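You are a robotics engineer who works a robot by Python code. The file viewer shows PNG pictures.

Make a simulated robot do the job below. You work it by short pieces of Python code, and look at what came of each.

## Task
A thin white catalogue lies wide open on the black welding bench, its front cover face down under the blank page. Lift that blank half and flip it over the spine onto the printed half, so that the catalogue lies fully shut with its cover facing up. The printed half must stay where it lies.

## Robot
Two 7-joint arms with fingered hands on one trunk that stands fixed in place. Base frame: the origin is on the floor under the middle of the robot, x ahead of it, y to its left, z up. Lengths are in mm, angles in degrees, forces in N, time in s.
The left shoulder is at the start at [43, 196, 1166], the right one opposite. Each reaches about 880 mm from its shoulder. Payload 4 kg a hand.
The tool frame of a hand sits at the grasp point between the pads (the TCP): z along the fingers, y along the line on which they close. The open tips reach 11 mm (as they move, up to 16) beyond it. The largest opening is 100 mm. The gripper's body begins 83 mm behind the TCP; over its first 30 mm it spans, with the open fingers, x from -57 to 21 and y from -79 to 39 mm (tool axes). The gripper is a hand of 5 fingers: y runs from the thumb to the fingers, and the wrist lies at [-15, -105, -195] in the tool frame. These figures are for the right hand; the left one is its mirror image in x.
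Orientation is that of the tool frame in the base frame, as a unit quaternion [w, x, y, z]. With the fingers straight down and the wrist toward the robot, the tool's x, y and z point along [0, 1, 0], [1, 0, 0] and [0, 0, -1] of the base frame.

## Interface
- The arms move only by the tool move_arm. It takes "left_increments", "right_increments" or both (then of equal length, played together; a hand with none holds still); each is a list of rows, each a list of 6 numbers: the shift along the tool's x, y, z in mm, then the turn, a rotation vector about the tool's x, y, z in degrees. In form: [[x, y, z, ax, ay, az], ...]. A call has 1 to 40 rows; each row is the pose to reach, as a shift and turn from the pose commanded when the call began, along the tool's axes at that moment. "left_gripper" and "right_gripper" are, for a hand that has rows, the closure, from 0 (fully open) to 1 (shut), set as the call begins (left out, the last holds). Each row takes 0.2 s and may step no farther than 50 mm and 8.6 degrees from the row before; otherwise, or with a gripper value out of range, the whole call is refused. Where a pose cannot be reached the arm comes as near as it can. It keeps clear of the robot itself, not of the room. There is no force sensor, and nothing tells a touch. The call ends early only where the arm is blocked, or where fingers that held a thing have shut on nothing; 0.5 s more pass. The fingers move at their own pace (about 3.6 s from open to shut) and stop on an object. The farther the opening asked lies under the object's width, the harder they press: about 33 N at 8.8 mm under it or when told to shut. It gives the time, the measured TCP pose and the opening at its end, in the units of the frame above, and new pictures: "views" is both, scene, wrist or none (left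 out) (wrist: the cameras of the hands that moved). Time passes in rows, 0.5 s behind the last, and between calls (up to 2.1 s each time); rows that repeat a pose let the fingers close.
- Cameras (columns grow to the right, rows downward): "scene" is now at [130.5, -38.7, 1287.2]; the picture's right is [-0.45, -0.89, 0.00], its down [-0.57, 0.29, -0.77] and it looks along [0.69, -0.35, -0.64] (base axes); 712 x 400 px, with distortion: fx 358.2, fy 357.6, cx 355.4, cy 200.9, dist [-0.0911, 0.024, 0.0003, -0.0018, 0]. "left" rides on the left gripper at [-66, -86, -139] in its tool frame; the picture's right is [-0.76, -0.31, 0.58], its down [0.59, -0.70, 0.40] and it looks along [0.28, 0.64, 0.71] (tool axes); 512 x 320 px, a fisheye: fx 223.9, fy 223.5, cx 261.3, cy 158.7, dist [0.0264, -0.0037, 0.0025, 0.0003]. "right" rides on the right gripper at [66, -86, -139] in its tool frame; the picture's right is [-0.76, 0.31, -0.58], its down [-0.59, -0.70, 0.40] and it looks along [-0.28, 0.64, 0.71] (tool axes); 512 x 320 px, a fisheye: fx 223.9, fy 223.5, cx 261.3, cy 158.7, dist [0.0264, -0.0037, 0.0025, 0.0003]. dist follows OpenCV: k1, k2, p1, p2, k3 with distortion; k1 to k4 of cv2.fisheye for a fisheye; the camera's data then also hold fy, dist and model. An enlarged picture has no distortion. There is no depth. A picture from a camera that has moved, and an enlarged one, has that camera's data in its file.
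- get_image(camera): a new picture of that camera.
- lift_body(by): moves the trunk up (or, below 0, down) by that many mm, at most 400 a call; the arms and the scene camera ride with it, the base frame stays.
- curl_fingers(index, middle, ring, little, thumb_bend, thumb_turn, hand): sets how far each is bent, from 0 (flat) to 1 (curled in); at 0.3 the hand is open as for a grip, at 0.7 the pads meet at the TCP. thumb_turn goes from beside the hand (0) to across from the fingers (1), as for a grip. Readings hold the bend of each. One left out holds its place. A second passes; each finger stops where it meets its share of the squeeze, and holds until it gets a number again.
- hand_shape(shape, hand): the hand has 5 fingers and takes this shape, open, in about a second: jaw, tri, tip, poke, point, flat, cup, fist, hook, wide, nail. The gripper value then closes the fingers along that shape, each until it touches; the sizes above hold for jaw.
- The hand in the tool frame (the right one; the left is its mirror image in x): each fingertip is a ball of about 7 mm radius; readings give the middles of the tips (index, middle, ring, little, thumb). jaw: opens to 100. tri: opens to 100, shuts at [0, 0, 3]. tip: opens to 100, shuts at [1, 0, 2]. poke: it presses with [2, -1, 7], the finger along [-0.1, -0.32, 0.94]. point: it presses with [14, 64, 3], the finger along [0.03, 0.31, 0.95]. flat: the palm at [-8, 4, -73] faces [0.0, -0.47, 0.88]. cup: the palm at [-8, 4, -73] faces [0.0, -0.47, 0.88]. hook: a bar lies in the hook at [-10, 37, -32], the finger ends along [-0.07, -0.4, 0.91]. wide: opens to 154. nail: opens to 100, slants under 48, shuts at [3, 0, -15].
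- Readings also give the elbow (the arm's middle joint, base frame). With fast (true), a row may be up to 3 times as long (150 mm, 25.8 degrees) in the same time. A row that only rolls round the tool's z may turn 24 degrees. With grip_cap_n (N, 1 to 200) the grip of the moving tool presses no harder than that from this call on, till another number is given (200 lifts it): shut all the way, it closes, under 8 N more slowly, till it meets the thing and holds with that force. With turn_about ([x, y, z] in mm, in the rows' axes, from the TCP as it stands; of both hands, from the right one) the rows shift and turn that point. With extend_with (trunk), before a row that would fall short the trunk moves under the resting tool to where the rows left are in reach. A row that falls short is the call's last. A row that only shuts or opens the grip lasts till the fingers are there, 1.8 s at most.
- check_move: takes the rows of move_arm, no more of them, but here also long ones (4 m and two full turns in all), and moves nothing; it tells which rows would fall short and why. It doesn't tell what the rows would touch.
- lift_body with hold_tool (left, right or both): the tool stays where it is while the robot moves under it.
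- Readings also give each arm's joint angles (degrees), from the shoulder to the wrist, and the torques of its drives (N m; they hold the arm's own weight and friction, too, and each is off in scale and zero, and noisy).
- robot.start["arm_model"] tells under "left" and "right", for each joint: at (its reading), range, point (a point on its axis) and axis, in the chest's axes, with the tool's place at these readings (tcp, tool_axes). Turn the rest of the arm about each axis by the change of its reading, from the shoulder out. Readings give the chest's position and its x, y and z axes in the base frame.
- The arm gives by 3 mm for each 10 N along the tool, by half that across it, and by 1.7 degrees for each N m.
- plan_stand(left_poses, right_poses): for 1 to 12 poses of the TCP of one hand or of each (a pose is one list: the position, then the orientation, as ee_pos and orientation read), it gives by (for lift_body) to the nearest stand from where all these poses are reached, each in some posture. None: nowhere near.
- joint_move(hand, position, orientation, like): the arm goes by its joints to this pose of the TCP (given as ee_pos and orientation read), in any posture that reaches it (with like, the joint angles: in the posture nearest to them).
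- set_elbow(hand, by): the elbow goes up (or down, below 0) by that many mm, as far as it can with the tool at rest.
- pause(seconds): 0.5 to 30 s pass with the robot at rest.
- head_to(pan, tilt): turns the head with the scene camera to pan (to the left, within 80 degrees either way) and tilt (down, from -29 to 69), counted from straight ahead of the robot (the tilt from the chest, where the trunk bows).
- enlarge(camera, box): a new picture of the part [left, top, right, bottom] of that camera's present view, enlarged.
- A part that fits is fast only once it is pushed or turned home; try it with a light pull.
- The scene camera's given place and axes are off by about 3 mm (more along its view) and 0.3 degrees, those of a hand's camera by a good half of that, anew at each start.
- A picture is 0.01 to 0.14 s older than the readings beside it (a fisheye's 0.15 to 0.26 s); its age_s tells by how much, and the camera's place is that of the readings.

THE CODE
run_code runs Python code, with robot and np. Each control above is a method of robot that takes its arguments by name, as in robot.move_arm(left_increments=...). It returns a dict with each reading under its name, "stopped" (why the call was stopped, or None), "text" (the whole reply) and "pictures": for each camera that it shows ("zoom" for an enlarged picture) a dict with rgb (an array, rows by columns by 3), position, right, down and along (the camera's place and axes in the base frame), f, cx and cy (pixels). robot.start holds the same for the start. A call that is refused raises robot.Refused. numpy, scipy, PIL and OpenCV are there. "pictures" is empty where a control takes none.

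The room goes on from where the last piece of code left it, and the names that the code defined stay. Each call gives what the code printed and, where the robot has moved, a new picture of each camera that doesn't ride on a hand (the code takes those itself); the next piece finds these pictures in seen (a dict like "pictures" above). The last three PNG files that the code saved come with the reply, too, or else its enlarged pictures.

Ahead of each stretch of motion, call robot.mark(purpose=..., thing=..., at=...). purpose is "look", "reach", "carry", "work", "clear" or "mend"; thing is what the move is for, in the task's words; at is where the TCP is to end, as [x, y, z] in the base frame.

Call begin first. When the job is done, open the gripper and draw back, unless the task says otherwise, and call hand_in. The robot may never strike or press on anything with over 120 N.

Request:
begin()

```text
The code runs in /workdir/runs/start0.
time_s: 0.0
left_ee_pos: [606.6, 147.2, 1248.1]
left_orientation: [0.0, 0.707, 0.707, 0.0]
left_gripper_width: 99.7
left_shape: jaw
left_bend: [0.3, 0.3, 0.3, 0.3, 0.3, 0.98]
left_fingertips: [[-5.4, 55.2, -0.3], [10.9, 56.8, 4.3], [27.6, 58.6, 0.0], [43.1, 53.5, -21.4], [-0.2, -58.4, 2.7]]
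left_joint angles: [95.7, 22.6, -38.0, 82.3, 48.4, -115.2, 34.5]
left_joint torques: [18.15, 1.76, 5.75, 2.02, -0.47, 0.6, -0.39]
left_elbow: [368.9, 309.9, 1196.8]
right_ee_pos: [479.7, -357.6, 1287.7]
right_orientation: [-0.001, 0.707, 0.707, 0.001]
right_gripper_width: 99.9
right_shape: jaw
right_bend: [0.3, 0.3, 0.3, 0.3, 0.3, 0.98]
right_fingertips: [[6.0, 54.3, 0.1], [-11.0, 56.6, 4.0], [-27.9, 56.9, 0.1], [-42.8, 54.0, -21.1], [-0.3, -58.2, 2.5]]
right_joint angles: [102.6, 58.5, -40.2, 95.2, 76.4, -115.2, 27.2]
right_joint torques: [13.84, -1.35, 6.23, -0.8, -0.45, 0.57, -0.07]
right_elbow: [234.9, -477.0, 1214.1]
trunk travel left (down, up): [-364.0, 383.0]
chest position: [23.2, -0.9, 1167.2]
chest axes: [[0.997, -0.0001, -0.078], [0.0001, 1.0, 0.0001], [0.078, -0.0001, 0.997]]
head pan, tilt: [-26.9, 39.4]
at 0 s; pictures: scene
```

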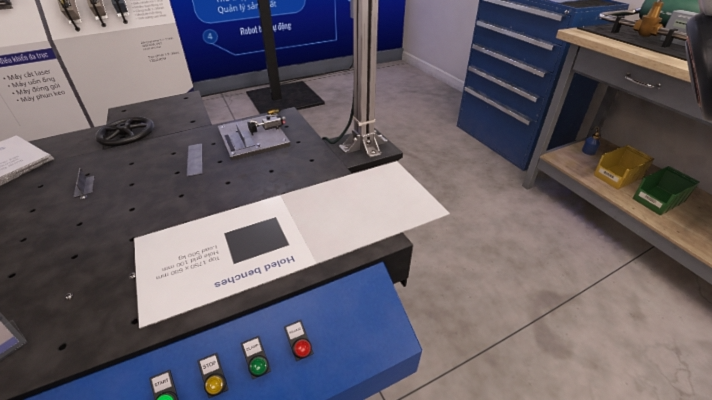

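```python
import json
s=robot.start
for k,v in s.items():
    if k not in('pictures','text'): print(k, v)
p=s['pictures']['scene']
print({k:(v if k!='rgb' else v.shape) for k,v in p.items()})
z=robot.enlarge(camera='scene',box=[110,130,470,350])
print(z['text'])
print({k:(v if k!='rgb' else v.shape) for k,v in z['pictures']['zoom'].items()})
```

```text
stopped None
time_s 0.0
left_ee_pos [606.6, 147.2, 1248.1]
left_orientation [0.0, 0.707, 0.707, 0.0]
left_gripper_width 99.7
left_shape jaw
left_bend [0.3, 0.3, 0.3, 0.3, 0.3, 0.98]
left_fingertips [[-5.4, 55.2, -0.3], [10.9, 56.8, 4.3], [27.6, 58.6, 0.0], [43.1, 53.5, -21.4], [-0.2, -58.4, 2.7]]
left_joint angles [95.7, 22.6, -38.0, 82.3, 48.4, -115.2, 34.5]
left_joint torques [18.15, 1.76, 5.75, 2.02, -0.47, 0.6, -0.39]
left_elbow [368.9, 309.9, 1196.8]
right_ee_pos [479.7, -357.6, 1287.7]
right_orientation [-0.001, 0.707, 0.707, 0.001]
right_gripper_width 99.9
right_shape jaw
right_bend [0.3, 0.3, 0.3, 0.3, 0.3, 0.98]
right_fingertips [[6.0, 54.3, 0.1], [-11.0, 56.6, 4.0], [-27.9, 56.9, 0.1], [-42.8, 54.0, -21.1], [-0.3, -58.2, 2.5]]
right_joint angles [102.6, 58.5, -40.2, 95.2, 76.4, -115.2, 27.2]
right_joint torques [13.84, -1.35, 6.23, -0.8, -0.45, 0.57, -0.07]
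right_elbow [234.9, -477.0, 1214.1]
trunk travel left (down, up) [-364.0, 383.0]
chest position [23.2, -0.9, 1167.2]
chest axes [[0.997, -0.0001, -0.078], [0.0001, 1.0, 0.0001], [0.078, -0.0001, 0.997]]
head pan, tilt [-26.9, 39.4]
arm_model {'left': {'at': [95.7, 22.63, -37.99, 82.35, 48.39, -115.17, 34.46], 'range': [[-66.0, 170.0], [-23.0, 147.0], [-147.0, 147.0], [2.0, 144.0], [-164.0, 164.0], [-115.0, 115.0], [-172.0, 172.0]], 'point': [[19.5, 125.3, 0.3], [19.5, 196.3, 0.3], [114.0, 235.9, 9.7], [339.4, 311.0, 56.4], [394.7, 273.0, 138.3], [454.5, 162.8, 313.5], [490.9, 162.8, 272.2]], 'axis': [[0.0, -1.0, 0.0001], [-0.0998, 0.0001, 0.995], [-0.9184, -0.3847, -0.0921], [0.3631, -0.7275, -0.5822], [-0.2779, 0.5118, -0.8129], [-0.4239, -0.8247, -0.3744], [-0.662, 0.0, 0.7495]], 'slides': [False, False, False, False, False, False, False], 'tcp': [574.6, 147.8, 127.3], 'tool_axes': [[-0.0003, 1.0, -0.0003], [0.997, 0.0003, 0.0777], [0.0777, -0.0003, -0.997]]}, 'right': {'at': [102.64, 58.51, -40.2, 95.21, 76.37, -115.17, 27.16], 'range': [[-66.0, 170.0], [-23.0, 147.0], [-147.0, 147.0], [2.0, 144.0], [-164.0, 164.0], [-115.0, 115.0], [-172.0, 172.0]], 'point': [[19.5, -125.1, 0.3], [19.5, -196.1, 0.3], [71.9, -283.9, 12.1], [205.6, -478.5, 65.9], [254.7, -461.5, 158.2], [324.0, -372.5, 341.7], [360.4, -372.5, 300.4]], 'axis': [[0.0, -1.0, 0.0001], [0.2192, -0.0001, -0.9757], [0.5096, -0.8528, 0.1145], [-0.777, -0.3989, 0.487], [0.3219, 0.4132, 0.8519], [0.3427, -0.8896, 0.3021], [0.662, 0.0005, -0.7495]], 'slides': [False, False, False, False, False, False, False], 'tcp': [444.0, -357.4, 155.5], 'tool_axes': [[-0.0006, 1.0, 0.0001], [0.997, 0.0006, 0.0776], [0.0776, 0.0002, -0.997]]}}
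{'position': array([ 130.5,  -38.7, 1287.2]), 'right': array([-4.523e-01, -8.919e-01,  1.000e-04]), 'down': array([-0.5665,  0.2872, -0.7724]), 'along': array([ 0.6888, -0.3494, -0.6352]), 'f': 358.2, 'cx': 355.4, 'cy': 200.9, 'fy': 357.6, 'dist': array([-0.0911,  0.024 ,  0.0003, -0.0018,  0.    ]), 'model': 'radial', 'age_s': 0.05, 'rgb': (400, 712, 3)}
1.72 times; it has an f, cx and cy of its own
{'position': array([ 130.5,  -38.7, 1287.2]), 'right': array([-4.523e-01, -8.919e-01,  1.000e-04]), 'down': array([-0.5665,  0.2872, -0.7724]), 'along': array([ 0.6888, -0.3494, -0.6352]), 'f': 616.3, 'cx': 476.3, 'cy': 127.4, 'age_s': 0.05, 'rgb': (398, 712, 3)}
at 0 s; pictures: 002_zoom.png
```

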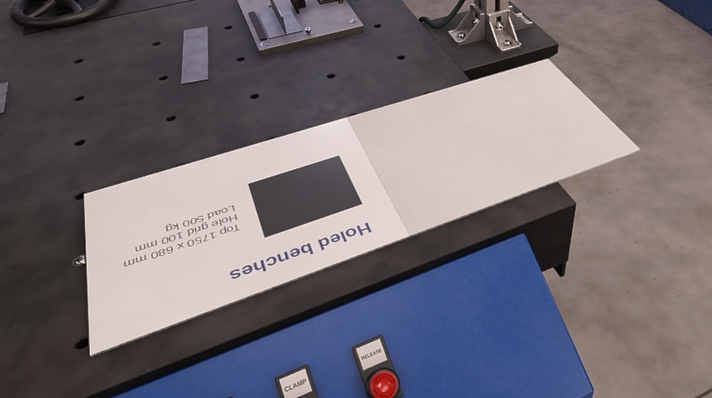

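```python
from PIL import Image
import cv2
P0={}
for c in ['scene','left','right']:
    r=robot.get_image(camera=c)
    P0[c]=r['pictures'][c]
    print(c,{k:(v if k!='rgb' else v.shape) for k,v in P0[c].items()})
    im=Image.fromarray(P0[c]['rgb']); im=im.resize((im.width*2,im.height*2),Image.LANCZOS); im.save(f'{c}0.png')
```

```text
scene {'position': array([ 130.5,  -38.7, 1287.2]), 'right': array([-4.523e-01, -8.919e-01,  1.000e-04]), 'down': array([-0.5665,  0.2872, -0.7724]), 'along': array([ 0.6888, -0.3494, -0.6352]), 'f': 358.2, 'cx': 355.4, 'cy': 200.9, 'fy': 357.6, 'dist': array([-0.0911,  0.024 ,  0.0003, -0.0018,  0.    ]), 'model': 'radial', 'age_s': 0.05, 'rgb': (400, 712, 3)}
left {'position': array([ 521.6,   81.6, 1387.9]), 'right': array([-0.3067, -0.7574, -0.5764]), 'down': array([-0.7037,  0.5882, -0.3985]), 'along': array([ 0.6409,  0.2833, -0.7135]), 'f': 223.9, 'cx': 261.3, 'cy': 158.7, 'fy': 223.5, 'dist': array([ 0.0264, -0.0037,  0.0025,  0.0003]), 'model': 'fisheye', 'age_s': 0.203, 'rgb': (320, 512, 3)}
right {'position': array([ 394.3, -292.6, 1425.4]), 'right': array([ 0.3071, -0.7566,  0.5773]), 'down': array([-0.7045, -0.5886, -0.3966]), 'along': array([ 0.6398, -0.2849, -0.7138]), 'f': 223.9, 'cx': 261.3, 'cy': 158.7, 'fy': 223.5, 'dist': array([ 0.0264, -0.0037,  0.0025,  0.0003]), 'model': 'fisheye', 'age_s': 0.253, 'rgb': (320, 512, 3)}
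at 0 s; pictures: scene0.png, left0.png, right0.png
```

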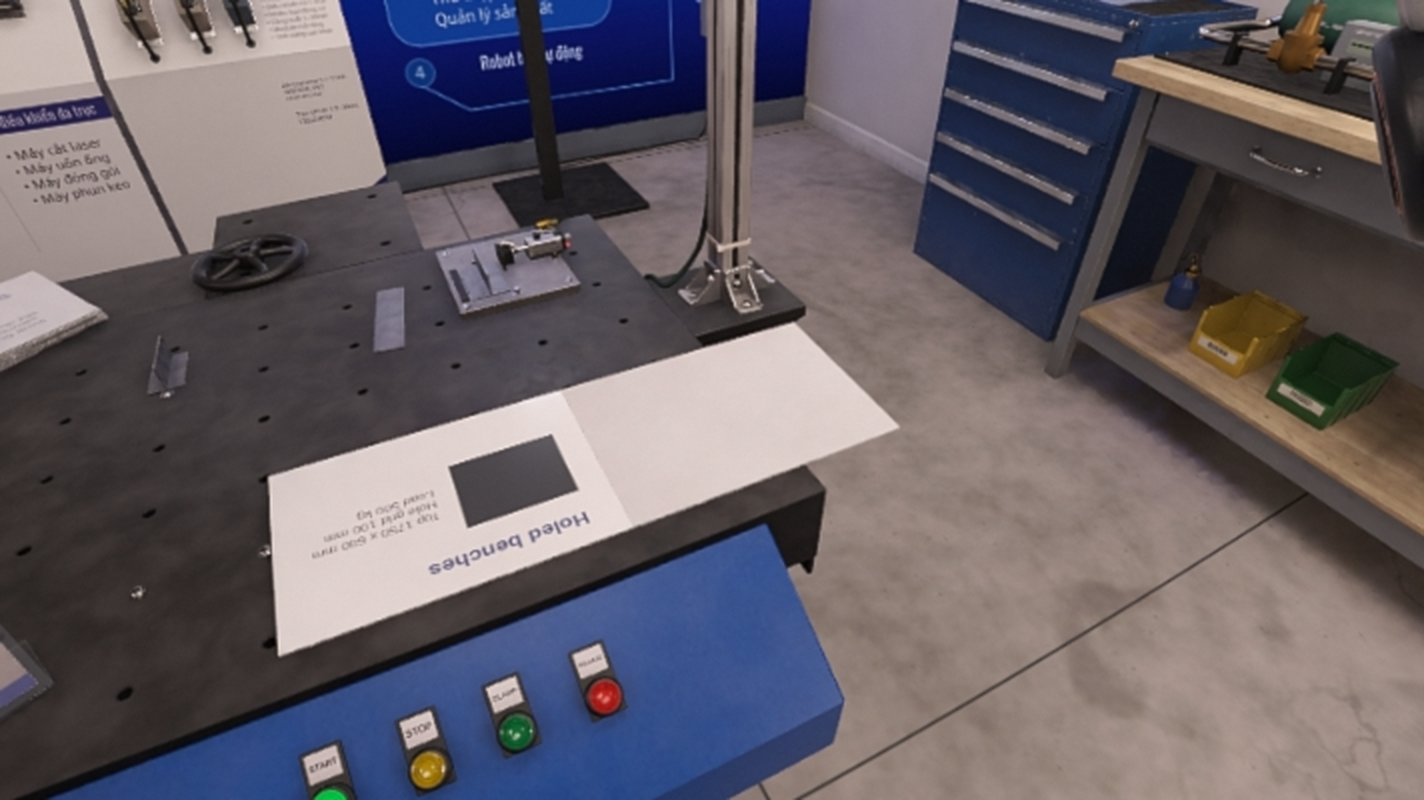

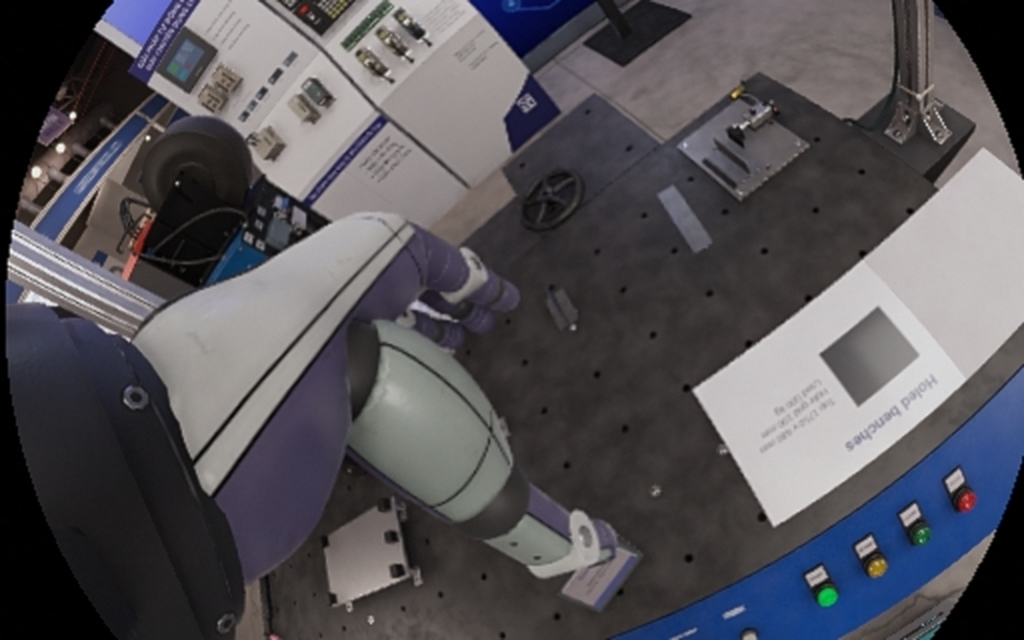

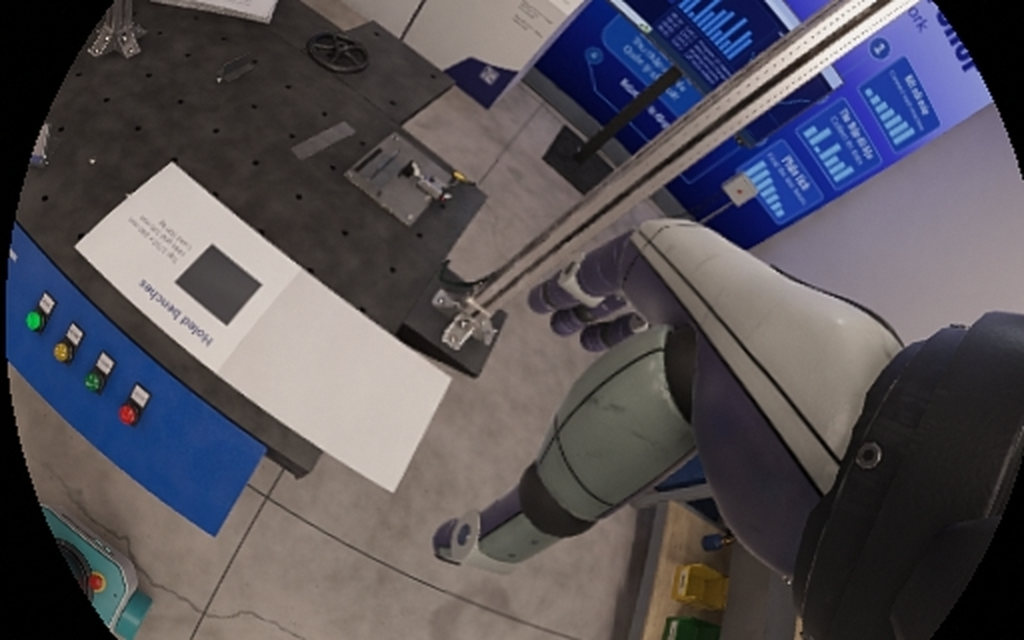

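```python
def ray(p,u,v):
    K=np.array([[p['f'],0,p['cx']],[0,p.get('fy',p['f']),p['cy']],[0,0,1.]])
    pt=np.array([[[u,v]]],float)
    if p.get('model')=='fisheye': x,y=cv2.fisheye.undistortPoints(pt,K,np.array(p['dist'],float))[0,0]
    elif p.get('model')=='radial': x,y=cv2.undistortPointsIter(pt,K,np.array(p['dist'],float),None,None,(3,100,1e-9))[0,0]
    else: x,y=(u-p['cx'])/p['f'],(v-p['cy'])/p['f']
    d=x*np.array(p['right'])+y*np.array(p['down'])+np.array(p['along'])
    return np.array(p['position'],float),d/np.linalg.norm(d)
def proj(p,X):
    X=np.atleast_2d(np.array(X,float))-p['position']
    c=np.stack([X@p['right'],X@p['down'],X@p['along']],1)
    K=np.array([[p['f'],0,p['cx']],[0,p.get('fy',p['f']),p['cy']],[0,0,1.]])
    if p.get('model')=='fisheye': return cv2.fisheye.projectPoints(c[:,None],np.zeros(3),np.zeros(3),K,np.array(p['dist'],float))[0][:,0]
    return cv2.projectPoints(c,np.zeros(3),np.zeros(3),K,np.array(p.get('dist',np.zeros(5)),float))[0][:,0]
def tri(rs):
    A=np.zeros((3,3));b=np.zeros(3)
    for o,d in rs:
        M=np.eye(3)-np.outer(d,d);A+=M;b+=M@o
    X=np.linalg.solve(A,b)
    return X,[round(float(np.linalg.norm(np.cross(X-o,d))),1) for o,d in rs]
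def onz(r,z):
    o,d=r; return o+d*(z-o[2])/d[2]
h=lambda u,v:((u+.5)/2-.5,(v+.5)/2-.5)
pts={'PLfar':dict(scene=(268,476),left=(692,391),right=(173,161)),
'PLnear':dict(scene=(279,656),left=(773,526),right=(75,246)),
'Sfar':dict(scene=(561,390),left=(863,261),right=(303,268)),
'Snear':dict(scene=(633,526),left=(965,380),right=(217,371)),
'Bfar':dict(scene=(794,323),left=(983,148),right=(451,378)),
'Bnear':dict(scene=(899,427),right=(393,492)),
'benchcorner':dict(scene=(825,489),right=(309,471)),
'red':dict(scene=(604,696),left=(964,501),right=(128,416)),
'postplate':dict(scene=(805,306),left=(975,126),right=(478,375)),
'panelcorner':dict(scene=(766,524),right=(266,447)),
'panelcorner2':dict(scene=(843,701),right=(216,536)),
}
np.set_printoptions(precision=1,suppress=True)
for k,v in pts.items():
    print(k,*tri([ray(P0[c],*h(*uv)) for c,uv in v.items()]))
robot.enlarge(camera='scene',box=[350,140,470,270]);
robot.enlarge(camera='scene',box=[265,185,345,275]);
robot.enlarge(camera='right',box=[90,120,270,260]);
```

```text
PLfar [754.4 130.5 799.6] [1.0, 1.6, 1.9]
PLnear [541.3 129.8 793.2] [1.4, 1.4, 1.6]
Sfar [ 751.1 -170.8  802.6] [2.3, 2.1, 1.9]
Snear [ 541.3 -169.3  796.1] [2.2, 2.3, 2.6]
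Bfar [ 748.9 -467.6  804.6] [2.7, 2.9, 1.3]
Bnear [ 541.8 -468.8  791.9] [0.1, 0.1]
benchcorner [ 504.5 -349.9  789.7] [0.5, 0.5]
red [421.2 -93.4 751.9] [2.2, 1.0, 1.3]
postplate [ 790.1 -511.   793.6] [2.0, 1.9, 1.5]
panelcorner [ 501.2 -283.1  777.8] [0.7, 0.7]
panelcorner2 [ 356.2 -285.   686.4] [0.5, 0.5]
at 0 s; pictures: 006_zoom.png, 007_zoom.png, 008_zoom.png
```

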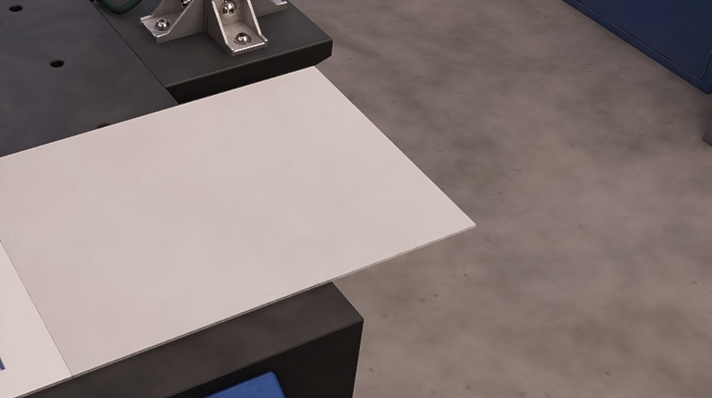

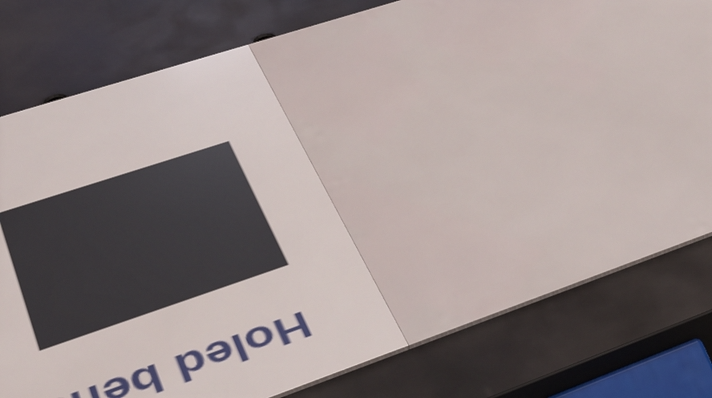

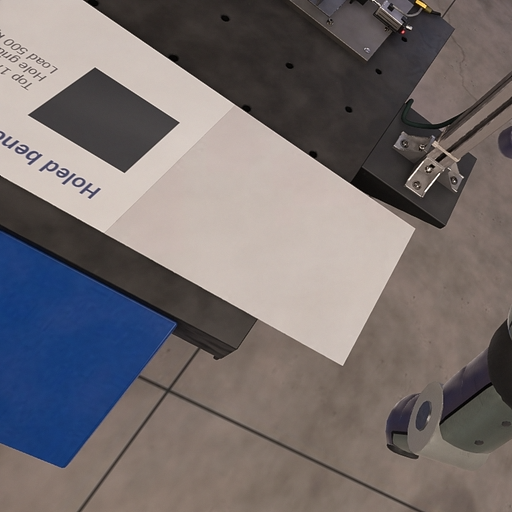

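```python
Z={}
tiles=[]
for k in ['PLfar','PLnear','Bfar','Bnear']:
    row=[]
    for c in ['scene','left','right']:
        if c not in pts[k]:
            row.append(np.zeros((300,300,3),np.uint8));continue
        u,v=h(*pts[k][c])
        W,H=(712,400) if c=='scene' else (512,320)
        hw,hh=(59,33) if c=='scene' else (30,30)
        b=[int(max(0,u-hw)),int(max(0,v-hh)),int(min(W,u+hw)),int(min(H,v+hh))]
        z=robot.enlarge(camera=c,box=b)['pictures']['zoom']
        o,d=ray(P0[c],u,v)
        uv=proj(z,o+d*600)[0]
        g=cv2.cvtColor(z['rgb'],cv2.COLOR_RGB2GRAY)
        cs=cv2.cornerSubPix(g,np.array([[uv]],np.float32),(14,14),(-1,-1),(3,100,1e-3))[0,0]
        Z[k,c]=(z,cs)
        im=z['rgb'].copy()
        M=np.array([[4,0,150-4*cs[0]],[0,4,150-4*cs[1]]],np.float32)
        t=cv2.warpAffine(im,M,(300,300),flags=cv2.INTER_CUBIC)
        cv2.circle(t,(150,150),2,(255,0,0),-1)
        row.append(t)
    tiles.append(np.hstack(row))
    print(k,*tri([ray(Z[k,c][0],*Z[k,c][1]) for c in pts[k]]))
Image.fromarray(np.vstack(tiles)).save('tiles.png')
```

```text
PLfar [752.8 129.6 799.7] [1.3, 1.3, 1.1]
PLnear [539.6 129.1 794.9] [1.6, 1.9, 2.5]
Bfar [ 755.9 -473.   798.2] [1.8, 3.8, 2.4]
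Bnear [ 541.  -471.   790.8] [0.5, 0.5]
at 0 s; pictures: tiles.png
```

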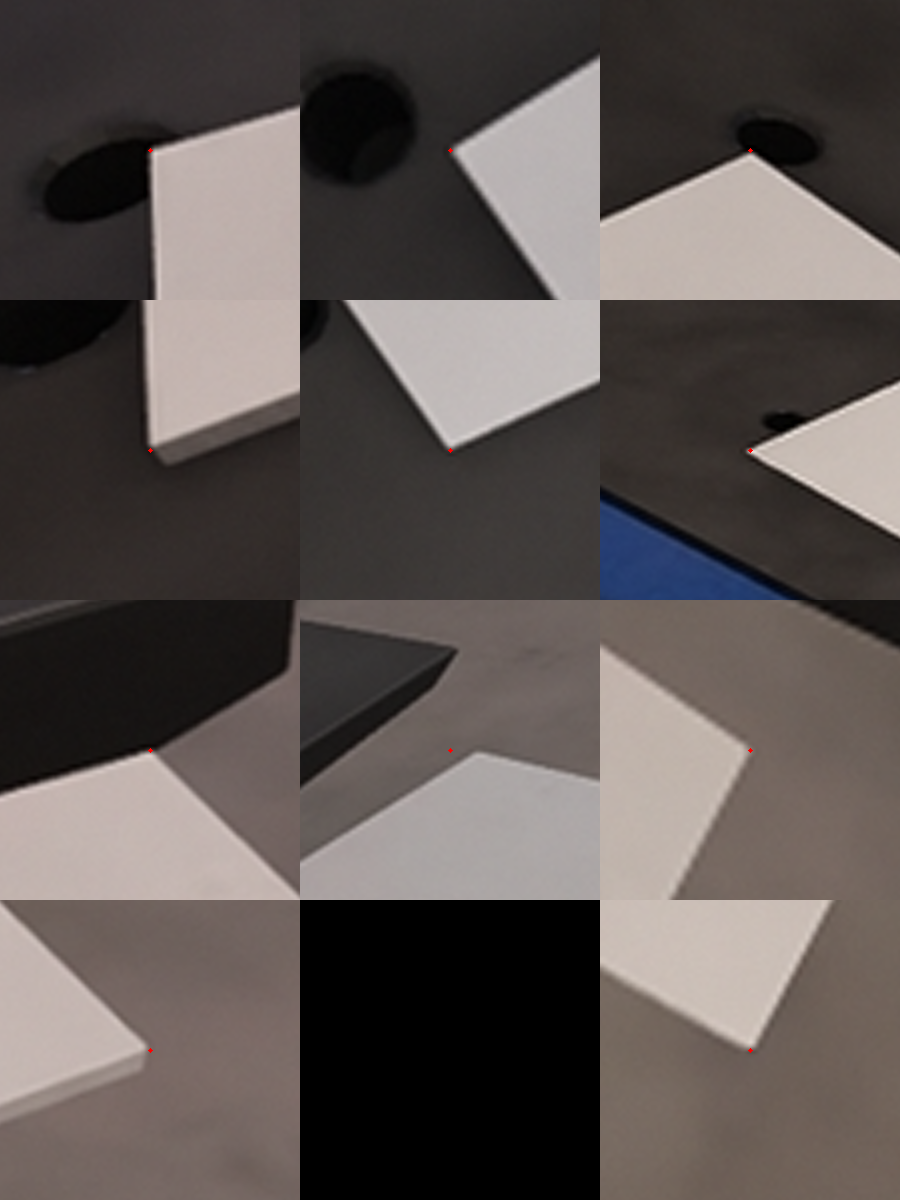

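```python
from scipy.optimize import least_squares
from scipy.spatial.transform import Rotation as Rot, Slerp
obs=[(k,c,ray(Z[k,c][0],*(Z[k,c][1]+(np.array([6.5,0.3]) if (k,c)==('Bfar','left') else 0)))) for (k,c) in Z]
cams=['scene','left','right']
def corners(p):
    cx,cy,z,yaw,w,L=p[:6]
    a=np.array([np.cos(yaw),np.sin(yaw),0]);b=np.array([-np.sin(yaw),np.cos(yaw),0]);C=np.array([cx,cy,z])
    return dict(PLfar=C+a*w/2+b*L,PLnear=C-a*w/2+b*L,Bfar=C+a*w/2-b*L,Bnear=C-a*w/2-b*L)
def res(p):
    Cn=corners(p);r=[]
    for k,c,(o,d) in obs:
        i=6+6*cams.index(c)
        o2=o+p[i:i+3];d2=Rot.from_rotvec(p[i+3:i+6]).apply(d)
        e=Cn[k]-o2;e/=np.linalg.norm(e)
        r+=list(np.cross(e,d2)/0.0007)
    for j,c in enumerate(cams):
        i=6+6*j;sc=1 if c=='scene' else .7
        r+=list(p[i:i+3]/(2.5*sc))+list(p[i+3:i+6]/np.radians(.25*sc))
    return r
f=least_squares(res,np.r_[646,-170,797,0,210,297,np.zeros(18)],x_scale='jac')
cov=np.linalg.inv(f.jac.T@f.jac)
print(f.x[:6],np.degrees(f.x[3]),np.sqrt(np.diag(cov))[:6],f.cost);print(corners(f.x))
for j,c in enumerate(cams): print(c,f.x[6+6*j:9+6*j],np.round(np.degrees(f.x[9+6*j:12+6*j]),2).tolist())
FIT=f.x.copy()
am=s['arm_model']['right']
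CH=np.array(s['chest position']);CA=np.array(s['chest axes']).T
def fk(q,dz=0,CH=CH,CA=CA):
    R=np.eye(3);t=np.zeros(3);P=[]
    for i in range(7):
        a=np.array(am['axis'][i]);a/=np.linalg.norm(a);p=np.array(am['point'][i])
        P.append(R@p+t)
        Ri=Rot.from_rotvec(a*np.radians(q[i]-am['at'][i])).as_matrix()
        t=t+R@(p-Ri@p);R=R@Ri
    o=CH+[0,0,dz]
    return o+CA@(R@np.array(am['tcp'])+t),CA@R@np.array(am['tool_axes']).T,[o+CA@p for p in P]
print(fk(am['at']))
lo,hi=np.array(am['range']).T
def ik(p,R,q0,dz=0,w=0.02):
    def r(q):
        pp,RR,_=fk(q,dz)
        return np.r_[pp-p,3*np.degrees(Rot.from_matrix(RR@R.T).as_rotvec()),w*(q-q0)]
    f=least_squares(r,np.clip(q0,lo+.1,hi-.1),bounds=(lo,hi))
    return f.x,np.linalg.norm(f.fun[:6])
```

```text
[ 644.7 -170.5  791.2   -0.   215.9  302.7] -0.07111447767840066 [2.4 1.7 4.3 0.  1.5 2. ] 37.14728003886934
{'PLfar': array([753. , 132. , 791.2]), 'PLnear': array([537.2, 132.3, 791.2]), 'Bfar': array([ 752.3, -473.4,  791.2]), 'Bnear': array([ 536.4, -473.1,  791.2])}
scene [0.5 0.4 5.8] [-0.02, 0.72, -0.05]
left [ 0.4  0.4 -3.9] [0.34, 0.13, -0.02]
right [-0.6 -0.7  1.1] [-0.05, 0.36, 0.08]
(array([ 478. , -358.4, 1287.6]), array([[-0.,  1., -0.],
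       [ 1.,  0.,  0.],
       [ 0., -0., -1.]]), [array([  42.7, -126. , 1166. ]), array([  42.6, -197. , 1166. ]), array([  95.8, -284.8, 1173.6]), array([ 233.3, -479.4, 1216.8]), array([ 289.4, -462.4, 1305. ]), array([ 372.8, -373.5, 1482.6]), array([ 405.9, -373.5, 1438.6])])
at 0 s; pictures: none, as the robot has not moved
```

```python
print(np.array(res(FIT))[:33].reshape(-1,3), [(k,c) for k,c,_ in obs])
def Rx(a): return Rot.from_euler('x',a,degrees=True).as_matrix()
def Ry(a): return Rot.from_euler('y',a,degrees=True).as_matrix()
def Rz(a): return Rot.from_euler('z',a,degrees=True).as_matrix()
RG=np.array([[0,1,0],[0,0,1],[1,0,0]],float).T
def pose(th,phi,psi=0,r=270,x=558,ys=-170,zs=795):
    # th page angle, phi pitch about the page's edge, psi yaw within the page
    p=np.array([x,ys,zs])+Rx(-th)@np.array([0,-r,0])
    return p,Rx(-th)@RG@Rx(-phi)@Ry(psi)
print(np.round(pose(180,35)[1],2).tolist())
rng=np.random.default_rng(0)
for dz in [0,-120]:
  for phi0,psi0 in [(0,0),(-15,0),(-15,-20)]:
    sols=[]
    for i in range(14):
        q,e=ik(*pose(0,phi0,psi0),np.r_[30,35,-20,50,rng.uniform(lo[4:],hi[4:])],dz)
        if e<1 and not any(np.abs(q[4:]-s_[4:]).max()<60 for s_ in sols): sols.append(q)
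    for q in sols:
        print('dz',dz,'phi0',phi0,psi0)
        for th in range(0,176,5):
            q,e=ik(*pose(th,np.interp(th,[0,90,175],[phi0,0,30]),np.interp(th,[0,175],[psi0,psi0])),q,dz)
            if th%35==0 or e>2: print('   ',th,q,round(e,1),fk(q,dz)[2][3])
            if e>2: break
```

```text
-45.8  117.7   33.1  -77.3 -103.7] 0.0 [ 277.6 -293.5  933.2]
    175 [  53.9    3.   -66.2   87.1   27.2  -90.9 -112. ] 0.0 [ 312.  -187.6  951.4]
dz 0 phi0 -15 0
    0 [  18.2   55.5  -52.7   69.  -106.7  -63.7  172. ] 0.0 [ 111.3 -466.2  962.3]
    35 [  18.    75.1  -47.5   98.8 -105.4  -52.2  135.3] 0.0 [  88.2 -523.  1064.2]
    70 [ 27.2  78.4 -41.3 121.3 -89.8 -21.7  87.8] 0.0 [  97.8 -529.1 1093. ]
    105 [ 91.   63.4 -98.5 129.5  -2.  -25.2 -13.8] 0.0 [ 222.2 -490.6 1150.5]
    140 [ 112.6   27.  -122.5  117.7   31.7  -36.7  -37.6] 0.0 [ 349.4 -330.  1249.2]
    175 [ 107.6   -7.9 -135.1   87.1   77.6  -41.9  -73.5] 0.0 [ 375.7 -128.8 1221.5]
dz 0 phi0 -15 -20
    0 [  8.6   0.6  34.   76.4 -28.   36.3  22.6] 0.0 [  92.8 -217.8  825.7]
    35 [  4.9   6.3  27.   98.1 -40.8  34.6  13.8] 0.0 [  72.2 -248.6  826.6]
    70 [  3.8  21.3   9.7 116.1 -60.9  24.5  13.2] 0.0 [  68.8 -326.6  847.8]
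    105 [  17.5   32.   -14.6  124.3 -114.4   29.4   46.5] 0.0 [ 138.1 -372.5  885.3]
    140 [  35.    22.9  -36.8  117.5 -136.2   59.3   49. ] 0.0 [ 227.6 -313.7  899.8]
    175 [  46.     9.8  -56.6   94.4 -147.    79.8   46.3] 0.0 [ 282.2 -230.2  920.6]
dz 0 phi0 -15 -20
    0 [ 20.1  53.  -57.   76.4  93.9  71.6 -37.5] 0.0 [ 119.7 -455.9  952.2]
    35 [ 23.8  67.6 -56.3  98.1  84.9  67.2 -69.8] 0.0 [ 109.5 -504.7 1026.2]
    70 [  32.9   71.9  -55.1  116.1   81.2   43.  -103.1] 0.0 [ 120.  -515.4 1059.6]
    105 [  60.1   63.1  -74.3  124.2  124.8   16.6 -169.1] 0.0 [ 197.  -489.8 1070.5]
    140 [ 119.1   24.5 -141.3  117.5  152.4   28.8 -172. ] 0.0 [ 343.5 -322.  1278. ]
    155 [ 121.1    7.4 -147.   109.1  162.9   21.4 -172. ] 4.6 [ 360.2 -224.8 1296.6]
dz 0 phi0 -15 -20
    0 [   1.    25.7   -0.6   76.4 -136.5  -40.4  156.9] 0.0 [  54.4 -345.3  855.2]
    35 [  -2.6   33.2    2.6   98.1 -148.4  -31.9  137.9] 0.0 [  37.6 -386.3  878.1]
    70 [   2.8   43.    -5.2  116.1 -162.1  -14.3  124.5] 0.0 [  65.5 -429.   912.3]
    105 [  33.2   54.   -41.   124.2 -162.8    9.1  109.2] 0.0 [ 167.4 -463.1  986.2]
    140 [  68.8   41.3  -79.5  117.5 -143.1   34.7   86.8] 0.0 [ 295.1 -401.2 1050.8]
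    175 [  76.6   17.3  -95.8   94.3 -127.5   57.    72.3] 0.0 [ 362.1 -270.1 1059.7]
dz -120 phi0 0 0
    0 [   9.1   12.1   30.7   80.2  152.7  -46.8 -133.7] 0.0 [  95.8 -284.3  717. ]
    35 [   5.4   31.6   22.8  104.7  137.7  -31.5 -130.4] 0.0 [  75.2 -386.9  760.4]
    70 [  21.1   76.9  -12.8  124.3  128.1    2.1 -120.3] 0.0 [  95.1 -529.8  973.8]
    105 [ 149.3   50.5 -144.3  129.7  164.    21.6 -148.5] 0.0 [ 196.2 -450.8 1221.2]
    120 [ 151.3   32.1 -147.   125.9  164.    19.3 -144.7] 5.1 [ 227.9 -365.5 1282.6]
dz -120 phi0 0 0
    0 [  7.7  14.6  27.4  80.3 -21.2  45.6  42.4] 0.0 [  88.3 -297.1  719.5]
    35 [  3.9  34.6  20.8 104.7 -35.2  29.3  44.2] 0.0 [  68.4 -400.9  769.4]
    70 [ 20.7  76.5 -12.2 124.3 -43.1  -1.8  50.6] 0.0 [  95.2 -529.2  971.4]
    105 [107.9  63.8 -94.3 129.7  36.3 -27.4 -36.3] 0.0 [ 217.1 -491.5 1085.2]
    140 [ 119.9   31.9 -109.1  118.    60.5  -41.7  -60.2] 0.0 [ 323.5 -354.3 1168.6]
    175 [ 113.1    2.1 -118.    93.3   82.8  -57.7  -83.8] 0.0 [ 373.2 -182.7 1142.1]
dz -120 phi0 0 0
    0 [ 10.4  57.2 -33.5  80.3  66.9  65.   -9.7] 0.0 [  88.6 -476.4  849.8]
    35 [  8.   81.6 -26.2 104.7  70.9  49.1 -36.3] 0.0 [  73.7 -534.6  984.6]
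    70 [ 17.7  71.6  -6.3 124.3  71.6  -4.3 -66.4] 0.0 [  97.7 -521.6  944.3]
    105 [ 57.   48.7 -33.1 129.7  52.9 -51.7 -73.5] 0.0 [ 247.6 -444.1  920.9]
    140 [ 75.1  27.4 -58.2 118.   51.8 -77.1 -86.9] 0.0 [ 346.7 -332.   956.2]
    175 [ 79.    7.1 -78.5  93.3  52.7 -92.1 -98.1] 0.0 [ 376.  -210.2  959.9]
dz -120 phi0 0 0
    0 [   1.7   37.1    0.    80.2 -148.6  -47.9 -172. ] 0.0 [  59.6 -404.2  771.3]
    25 [  -2.    46.4    9.5   97.7 -164.   -32.3 -172. ] 3.7 [  46.2 -448.9  810.9]
dz -120 phi0 0 0
    0 [  15.7   60.6  -43.4   80.2 -107.2  -69.4  168.6] 0.0 [ 100.6 -485.7  867.1]
    35 [  18.2   83.7  -38.4  104.7 -106.7  -51.5  142.7] 0.0 [  79.2 -536.   996.7]
    70 [ 36.1  83.3 -31.9 124.3 -79.9  -9.   91. ] 0.1 [  94.1 -535.9 1011.7]
    105 [ 123.7   62.  -112.6  129.7   24.9  -23.3  -20.4] 0.0 [ 210.4 -487.  1126.5]
    140 [ 139.2   21.7 -131.7  118.    53.1  -23.4  -38.3] 0.0 [ 289.2 -303.  1262. ]
    175 [ 127.9   -9.2 -136.3   93.3  101.2  -37.7  -84.7] 0.0 [ 334.7 -121.4 1212.4]
dz -120 phi0 -15 0
    0 [   4.5   13.8   30.8   93.3  128.3  -30.5 -107.9] 0.0 [  69.3 -294.1  716.5]
    35 [   3.2   33.1   22.9  111.9  113.2  -22.1 -105.2] 0.0 [  64.7 -394.6  764.6]
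    70 [ 18.   52.6   4.9 126.4  68.  -25.3 -72.9] 0.0 [ 120.3 -471.3  852.6]
    105 [ 52.8  43.7 -26.8 129.7  53.2 -56.7 -78.1] 0.0 [ 253.  -424.2  895. ]
    140 [ 71.2  25.  -53.6 118.   50.  -80.6 -89.8] 0.0 [ 345.  -320.1  935.9]
    175 [  75.7    6.4  -74.7   93.3   49.5  -94.9 -100.3] 0.0 [ 371.3 -206.   943.1]
dz -120 phi0 -15 0
    0 [ 10.9  70.3 -40.8  93.3  86.   55.3 -19.4] 0.0 [  80.6 -513.5  915.2]
    35 [ 14.9  88.5 -35.2 111.9  89.   45.4 -48.6] 0.0 [  71.8 -539.6 1024.3]
    70 [  42.8   83.9  -38.5  126.4  130.1   11.4 -118. ] 0.1 [  95.5 -536.2 1017.3]
    105 [ 149.3   50.5 -144.3  129.7  164.    21.6 -148.5] 0.0 [ 196.2 -450.8 1221.2]
    120 [ 151.3   32.1 -147.   125.9  164.    19.3 -144.7] 5.1 [ 227.9 -365.5 1282.6]
dz -120 phi0 -15 0
    0 [ -1.6  26.4  18.7  93.3 -12.9  22.2  43.5] 0.0 [  39.2 -358.3  741.5]
    35 [ -2.7  45.9  16.4 111.9 -22.8  11.3  38.3] 0.0 [  42.6 -449.6  811.7]
    70 [ 24.8  78.7 -17.3 126.4 -22.3  -7.6  31.4] 0.0 [  96.2 -531.8  984.9]
    105 [ 95.1  63.5 -79.7 129.7  42.4 -31.2 -45.9] 0.0 [ 222.6 -490.7 1053.3]
    140 [106.9  34.2 -94.4 118.   59.8 -52.  -68.3] 0.0 [ 336.8 -365.1 1108.4]
    175 [ 103.6    6.  -106.9   93.3   74.3  -68.5  -86.3] 0.0 [ 384.  -203.9 1091.9]
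dz -120 phi0 -15 0
    0 [ 21.3  73.2 -55.1  93.3 -89.8 -60.  160.4] 0.0 [  94.9 -518.4  933.4]
    35 [ 28.4  88.8 -49.1 111.8 -90.7 -45.9 131.4] 0.0 [  73.  -539.6 1026.6]
    70 [ 49.7  84.7 -46.  126.4 -52.7 -12.3  65.3] 0.0 [  95.6 -536.6 1023.1]
    105 [ 116.1   63.2 -103.8  129.7   31.1  -25.2  -28.8] 0.0 [ 213.7 -490.  1106.1]
    140 [ 129.7   28.  -120.4  118.    59.1  -33.   -51.9] 0.0 [ 309.  -335.2 1215.2]
    175 [ 120.1   -2.4 -126.5   93.3   90.2  -48.8  -83.1] 0.0 [ 358.7 -158.5 1177.6]
dz -120 phi0 -15 0
    0 [  -4.7   37.1    9.    93.3 -154.1  -23.7 -167.1] 0.0 [  29.1 -408.   774. ]
    30 [  -6.    51.    13.8  109.  -164.   -13.4 -172. ] 5.5 [  33.3 -468.1  833.6]
dz -120 phi0 -15 -20
    0 [ -2.1  21.9  12.9  99.9  51.9  17.7 -36.9] 0.0 [  35.8 -331.1  728.7]
    35 [  0.3  34.   12.  113.7  40.7  11.2 -48.1] 0.0 [  51.7 -394.   763.5]
    70 [ 12.9  48.5  -0.7 125.4  31.1  -3.2 -57.6] 0.0 [ 105.9 -454.   825.4]
    105 [ 51.2  56.8 -40.6 129.1  37.8 -21.8 -75.4] 0.0 [ 207.3 -473.5  922.8]
    140 [ 76.4  39.8 -67.2 120.8  54.5 -48.1 -99.4] 0.0 [ 313.7 -395.5  969.7]
    175 [  83.    18.6  -84.4  101.1   61.5  -70.3 -110.3] 0.0 [ 371.4 -278.1  982.3]
dz -120 phi0 -15 -20
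    0 [  2.2  57.  -23.9  99.9 -82.9 -54.7 126.2] 0.0 [  62.7 -478.1  847.8]
    35 [  4.8  71.3 -20.6 113.7 -86.6 -49.6 101.2] 0.0 [  71.8 -518.7  926.2]
    70 [ 23.8  72.2 -25.2 125.4 -78.  -24.1  63.7] 0.0 [ 107.3 -519.8  944.4]
    105 [ 87.8  66.3 -84.2 129.1 -15.4 -17.  -11. ] 0.0 [ 207.6 -499.  1029.7]
    140 [ 127.4   34.3 -127.2  120.8   17.2  -17.9  -32.4] 0.0 [ 301.8 -370.7 1192.1]
    175 [ 129.5   -2.  -141.4  101.1   93.3  -16.9  -93.7] 0.0 [ 336.6 -166.1 1223. ]
dz -120 phi0 -15 -20
    0 [  5.    3.7  29.3  99.9 -41.4  15.2  42.4] 0.0 [  72.4 -234.1  704.7]
    35 [  5.2  19.1  21.2 113.7 -52.4  13.4  36.6] 0.0 [  75.1 -319.8  725.7]
    70 [ 13.3  54.4  -4.6 125.4 -58.3  -5.3  34.8] 0.0 [ 103.5 -474.7  851.4]
    105 [ 83.4  66.  -79.2 129.1 -10.  -16.6 -17.4] 0.0 [ 207.3 -498.5 1019.7]
    140 [ 124.7   35.9 -123.9  120.8   24.   -18.9  -41. ] 0.0 [ 304.  -377.9 1178.8]
    175 [ 129.5   -2.1 -141.4  101.1   93.4  -16.9  -93.7] 0.0 [ 336.5 -165.9 1223.1]
at 0 s; pictures: none, as the robot has not moved
```

```python
def q2R(q): return Rot.from_quat([q[1],q[2],q[3],q[0]]).as_matrix()
def R2q(R):
    q=Rot.from_matrix(R).as_quat(); return [float(q[3]),*map(float,q[:3])]
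def rows(poses,cur):
    p0,R0=cur
    return [[*map(float,R0.T@(p-p0)),*map(float,np.degrees(Rot.from_matrix(R0.T@R).as_rotvec()))] for p,R in poses]
CUR=(np.array(s['right_ee_pos']),q2R(s['right_orientation']))
for phi0,psi0,psi1 in [(0,0,0),(-10,0,0),(-10,-15,-15),(-10,-15,15),(-10,15,15),(0,-20,-20)]:
    g=pose(0,phi0,psi0)
    pre=(g[0]-[65,0,0],g[1])
    ps=[pre,g]+[pose(th,np.interp(th,[0,90,175],[phi0,0,30]),np.interp(th,[0,175],[psi0,psi1])) for th in range(7,176,7)]
    r=robot.check_move(right_increments=rows(ps,CUR))
    print(phi0,psi0,psi1,np.round(g[1][:,2],2).tolist(),r['text'])
print(r.keys())
```

```text
0 0 0 [1.0, 0.0, 0.0] right hand would fall short: row 1, 2 (row 1: joint 7 at its end (1 is at the shoulder); short by 4.0 mm and 1.0 degrees; another posture of the arm reaches the last pose; with extend_with the robot looks for a place from which the rows are in reach)
right fingertips at the last pose, as now bent (base frame): [[529.0, 96.0, 769.0], [531.0, 113.0, 767.0], [528.0, 130.0, 770.0], [512.0, 144.0, 785.0], [588.0, 94.0, 866.0]]
-10 0 0 [0.98, 0.0, -0.17] every row is in reach
right fingertips at the last pose, as now bent (base frame): [[529.0, 96.0, 769.0], [531.0, 113.0, 767.0], [528.0, 130.0, 770.0], [512.0, 144.0, 785.0], [588.0, 94.0, 866.0]]
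-10 -15 -15 [0.95, -0.26, -0.17] right hand would fall short: row 26, 27 (row 26: the arm would meet the robot's body; short by 3.0 mm and 25.0 degrees; another posture of the arm reaches the last pose; with extend_with the robot looks for a place from which the rows are in reach)
right fingertips at the last pose, as now bent (base frame): [[530.0, 96.0, 768.0], [529.0, 114.0, 768.0], [522.0, 129.0, 774.0], [503.0, 136.0, 790.0], [588.0, 95.0, 866.0]]
-10 -15 15 [0.95, -0.26, -0.17] every row is in reach
right fingertips at the last pose, as now bent (base frame): [[528.0, 96.0, 770.0], [534.0, 112.0, 765.0], [534.0, 129.0, 766.0], [522.0, 148.0, 780.0], [588.0, 93.0, 865.0]]
-10 15 15 [0.95, 0.26, -0.17] right hand would fall short: row 1, 2, 3, 4 (row 1: joint 3 at its end (1 is at the shoulder); short by 184.0 mm and 30.0 degrees; another posture of the arm reaches the last pose; with extend_with the robot looks for a place from which the rows are in reach)
right fingertips at the last pose, as now bent (base frame): [[528.0, 96.0, 770.0], [534.0, 112.0, 765.0], [534.0, 129.0, 766.0], [522.0, 148.0, 780.0], [588.0, 93.0, 865.0]]
0 -20 -20 [0.94, -0.34, 0.0] right hand would fall short: row 25, 26, 27 (row 25: the arm would meet the robot's body; short by 2.0 mm and 19.0 degrees; another posture of the arm reaches the last pose; with extend_with the robot looks for a place from which the rows are in reach)
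right fingertips at the last pose, as now bent (base frame): [[531.0, 96.0, 768.0], [528.0, 114.0, 769.0], [520.0, 128.0, 775.0], [500.0, 133.0, 791.0], [588.0, 95.0, 866.0]]
dict_keys(['stopped', 'text', 'right hand would fall short', 'right fingertips at the last pose, as now bent (base frame)', 'pictures'])
at 0 s; pictures: scene
```

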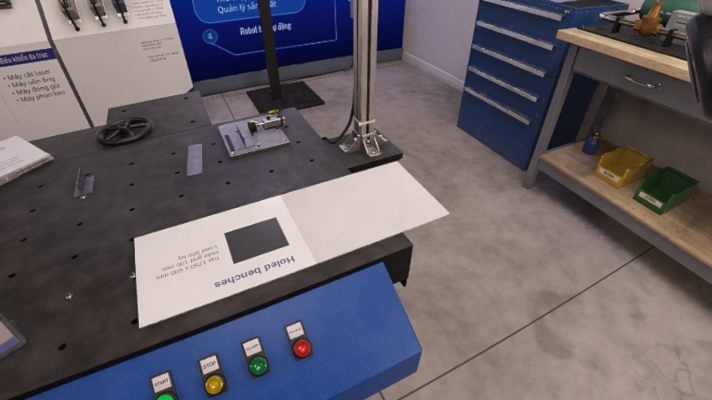

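```python
def ease(n):
    t=np.arange(1,n+1)/n; return t*t*(3-2*t)
def bez(ctrl,t):
    c=[np.array(x,float) for x in ctrl]
    while len(c)>1: c=[a*(1-t)+b*t for a,b in zip(c[:-1],c[1:])]
    return c[0]
def path(a,b,n,via=()):
    sl=Slerp([0,1],Rot.from_matrix([a[1],b[1]]))
    return [(bez([a[0],*via,b[0]],t),sl(min(t,1)).as_matrix()) for t in ease(n)]
def steps(ps,cur):
    ps=[cur]+ps
    return max(np.linalg.norm(a[0]-b[0]) for a,b in zip(ps,ps[1:])),max(np.degrees(Rot.from_matrix(a[1].T@b[1]).magnitude()) for a,b in zip(ps,ps[1:]))
for phi0,psi0,psi1,phi1 in [(-10,0,0,35),(-12,-5,0,35),(-15,0,0,35),(-15,-10,0,35),(-15,-10,0,45),(-15,-10,-5,35),(-15,-10,5,35),(-5,-10,0,35),(0,-10,0,35)]:
    g=pose(0,phi0,psi0)
    pre=(g[0]-[62,0,0],g[1])
    ap=path(CUR,pre,18,via=[(455,-430,950)])
    ps=ap+[g]+[pose(th,np.interp(th,[0,90,175],[phi0,0,phi1]),np.interp(th,[0,175],[psi0,psi1])) for th in np.linspace(0,176,22)[1:]]
    r=robot.check_move(right_increments=rows(ps,CUR))
    print(phi0,psi0,psi1,phi1,steps(ap,CUR),r['text'].split('\n')[0])
```

```text
-10 0 0 35 (np.float64(44.31291210768423), np.float64(6.639243161391276)) every row is in reach
-12 -5 0 35 (np.float64(44.31291210768423), np.float64(6.485155683884166)) every row is in reach
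-15 0 0 35 (np.float64(44.31291210768423), np.float64(6.224292232777926)) every row is in reach
-15 -10 0 35 (np.float64(44.31291210768423), np.float64(6.2728204515705865)) every row is in reach
-15 -10 0 45 (np.float64(44.31291210768423), np.float64(6.2728204515705865)) every row is in reach
-15 -10 -5 35 (np.float64(44.31291210768423), np.float64(6.2728204515705865)) right hand would fall short: row 40 (row 40: the arm would meet the robot's body; short by 4.0 mm and 36.0 degrees; another posture of the arm reaches the last pose; with extend_with the robot looks for a place from which the rows are in reach)
-15 -10 5 35 (np.float64(44.31291210768423), np.float64(6.2728204515705865)) every row is in reach
-5 -10 0 35 (np.float64(44.31291210768423), np.float64(7.09487141468369)) every row is in reach
0 -10 0 35 (np.float64(44.31291210768423), np.float64(7.506433002856598)) every row is in reach
at 0 s; pictures: scene
```

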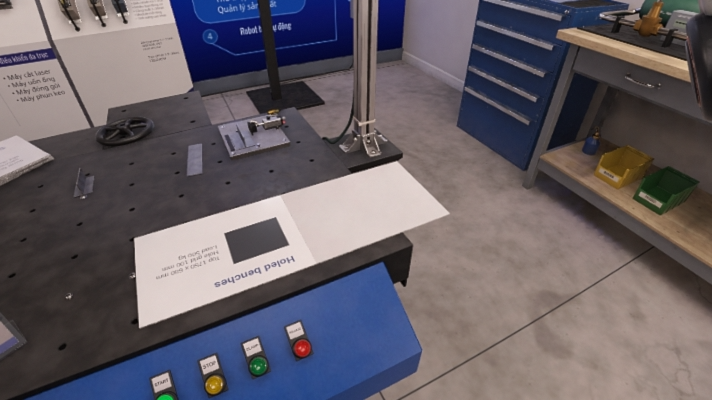

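```python
phi0,psi0,psi1,phi1=-8,-8,8,35
g=pose(0,phi0,psi0)
pre=(g[0]-[62,0,0],g[1])
ap=path(CUR,pre,18,via=[(455,-430,950)])
ps=ap+[g]+[pose(th,np.interp(th,[0,90,175],[phi0,0,phi1]),np.interp(th,[0,175],[psi0,psi1])) for th in np.linspace(0,176,22)[1:]]
t=robot.check_move(right_increments=rows(ps,CUR))['text'];print(t)
def go(ps,grip=None,views='none',**kw):
    global CUR
    a=dict(right_increments=rows(ps,CUR),views=views,**kw)
    if grip is not None: a['right_gripper']=grip
    r=robot.move_arm(**a)
    print('\n'.join(l for l in r['text'].split('\n') if not l.startswith('left_')))
    print('aim',ps[-1][0],np.round(R2q(ps[-1][1]),3).tolist(),'stopped',r['stopped'])
    CUR=ps[-1]
    return r
def snap(cs=('left','right')):
    P={}
    for c in cs:
        P[c]=robot.get_image(camera=c)['pictures'][c]
        im=Image.fromarray(P[c]['rgb']); im.resize((im.width*2,im.height*2),Image.LANCZOS).save(f'{c}.png')
    return P
if t.startswith('every'):
    robot.mark(purpose='reach',thing='blank half of the catalogue',at=[float(v) for v in pre[0]])
    r=go(ap,grip=0.55)
    P1=snap()
```

```text
every row is in reach
right fingertips at the last pose, as now bent (base frame): [[524.0, 95.0, 767.0], [528.0, 112.0, 763.0], [527.0, 129.0, 765.0], [514.0, 146.0, 780.0], [592.0, 95.0, 858.0]]
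time_s: 4.3
right_ee_pos: [494.7, -442.1, 793.4]
right_orientation: [0.499, 0.564, 0.501, 0.426]
right_gripper_width: 43.8
right_shape: jaw
right_bend: [0.52, 0.52, 0.52, 0.52, 0.53, 1.0]
right_fingertips: [[6.0, 28.5, 4.2], [-11.1, 28.4, 4.1], [-26.7, 29.5, 0.7], [-43.1, 31.3, -11.9], [0.0, -31.1, 3.3]]
right_joint angles: [46.8, 59.0, -111.8, 74.6, -74.5, -99.8, 162.6]
right_joint torques: [10.62, 10.26, 4.86, -0.99, -0.32, -0.98, 0.01]
right_elbow: [171.6, -476.2, 1011.3]
right joints allow a turn about the tool's z of: [20.0, -130.0]
trunk travel left (down, up): [-364.0, 383.0]
chest position: [23.1, -0.8, 1167.7]
chest axes: [[0.997, 0.0, -0.0777], [0.0, 1.0, 0.0001], [0.0777, -0.0001, 0.997]]
head pan, tilt: [-26.9, 39.4]
aim [ 496. -440.  795.] [0.5, 0.565, 0.5, 0.426] stopped None
at 4 s; pictures: scene, left.png, right.png
```

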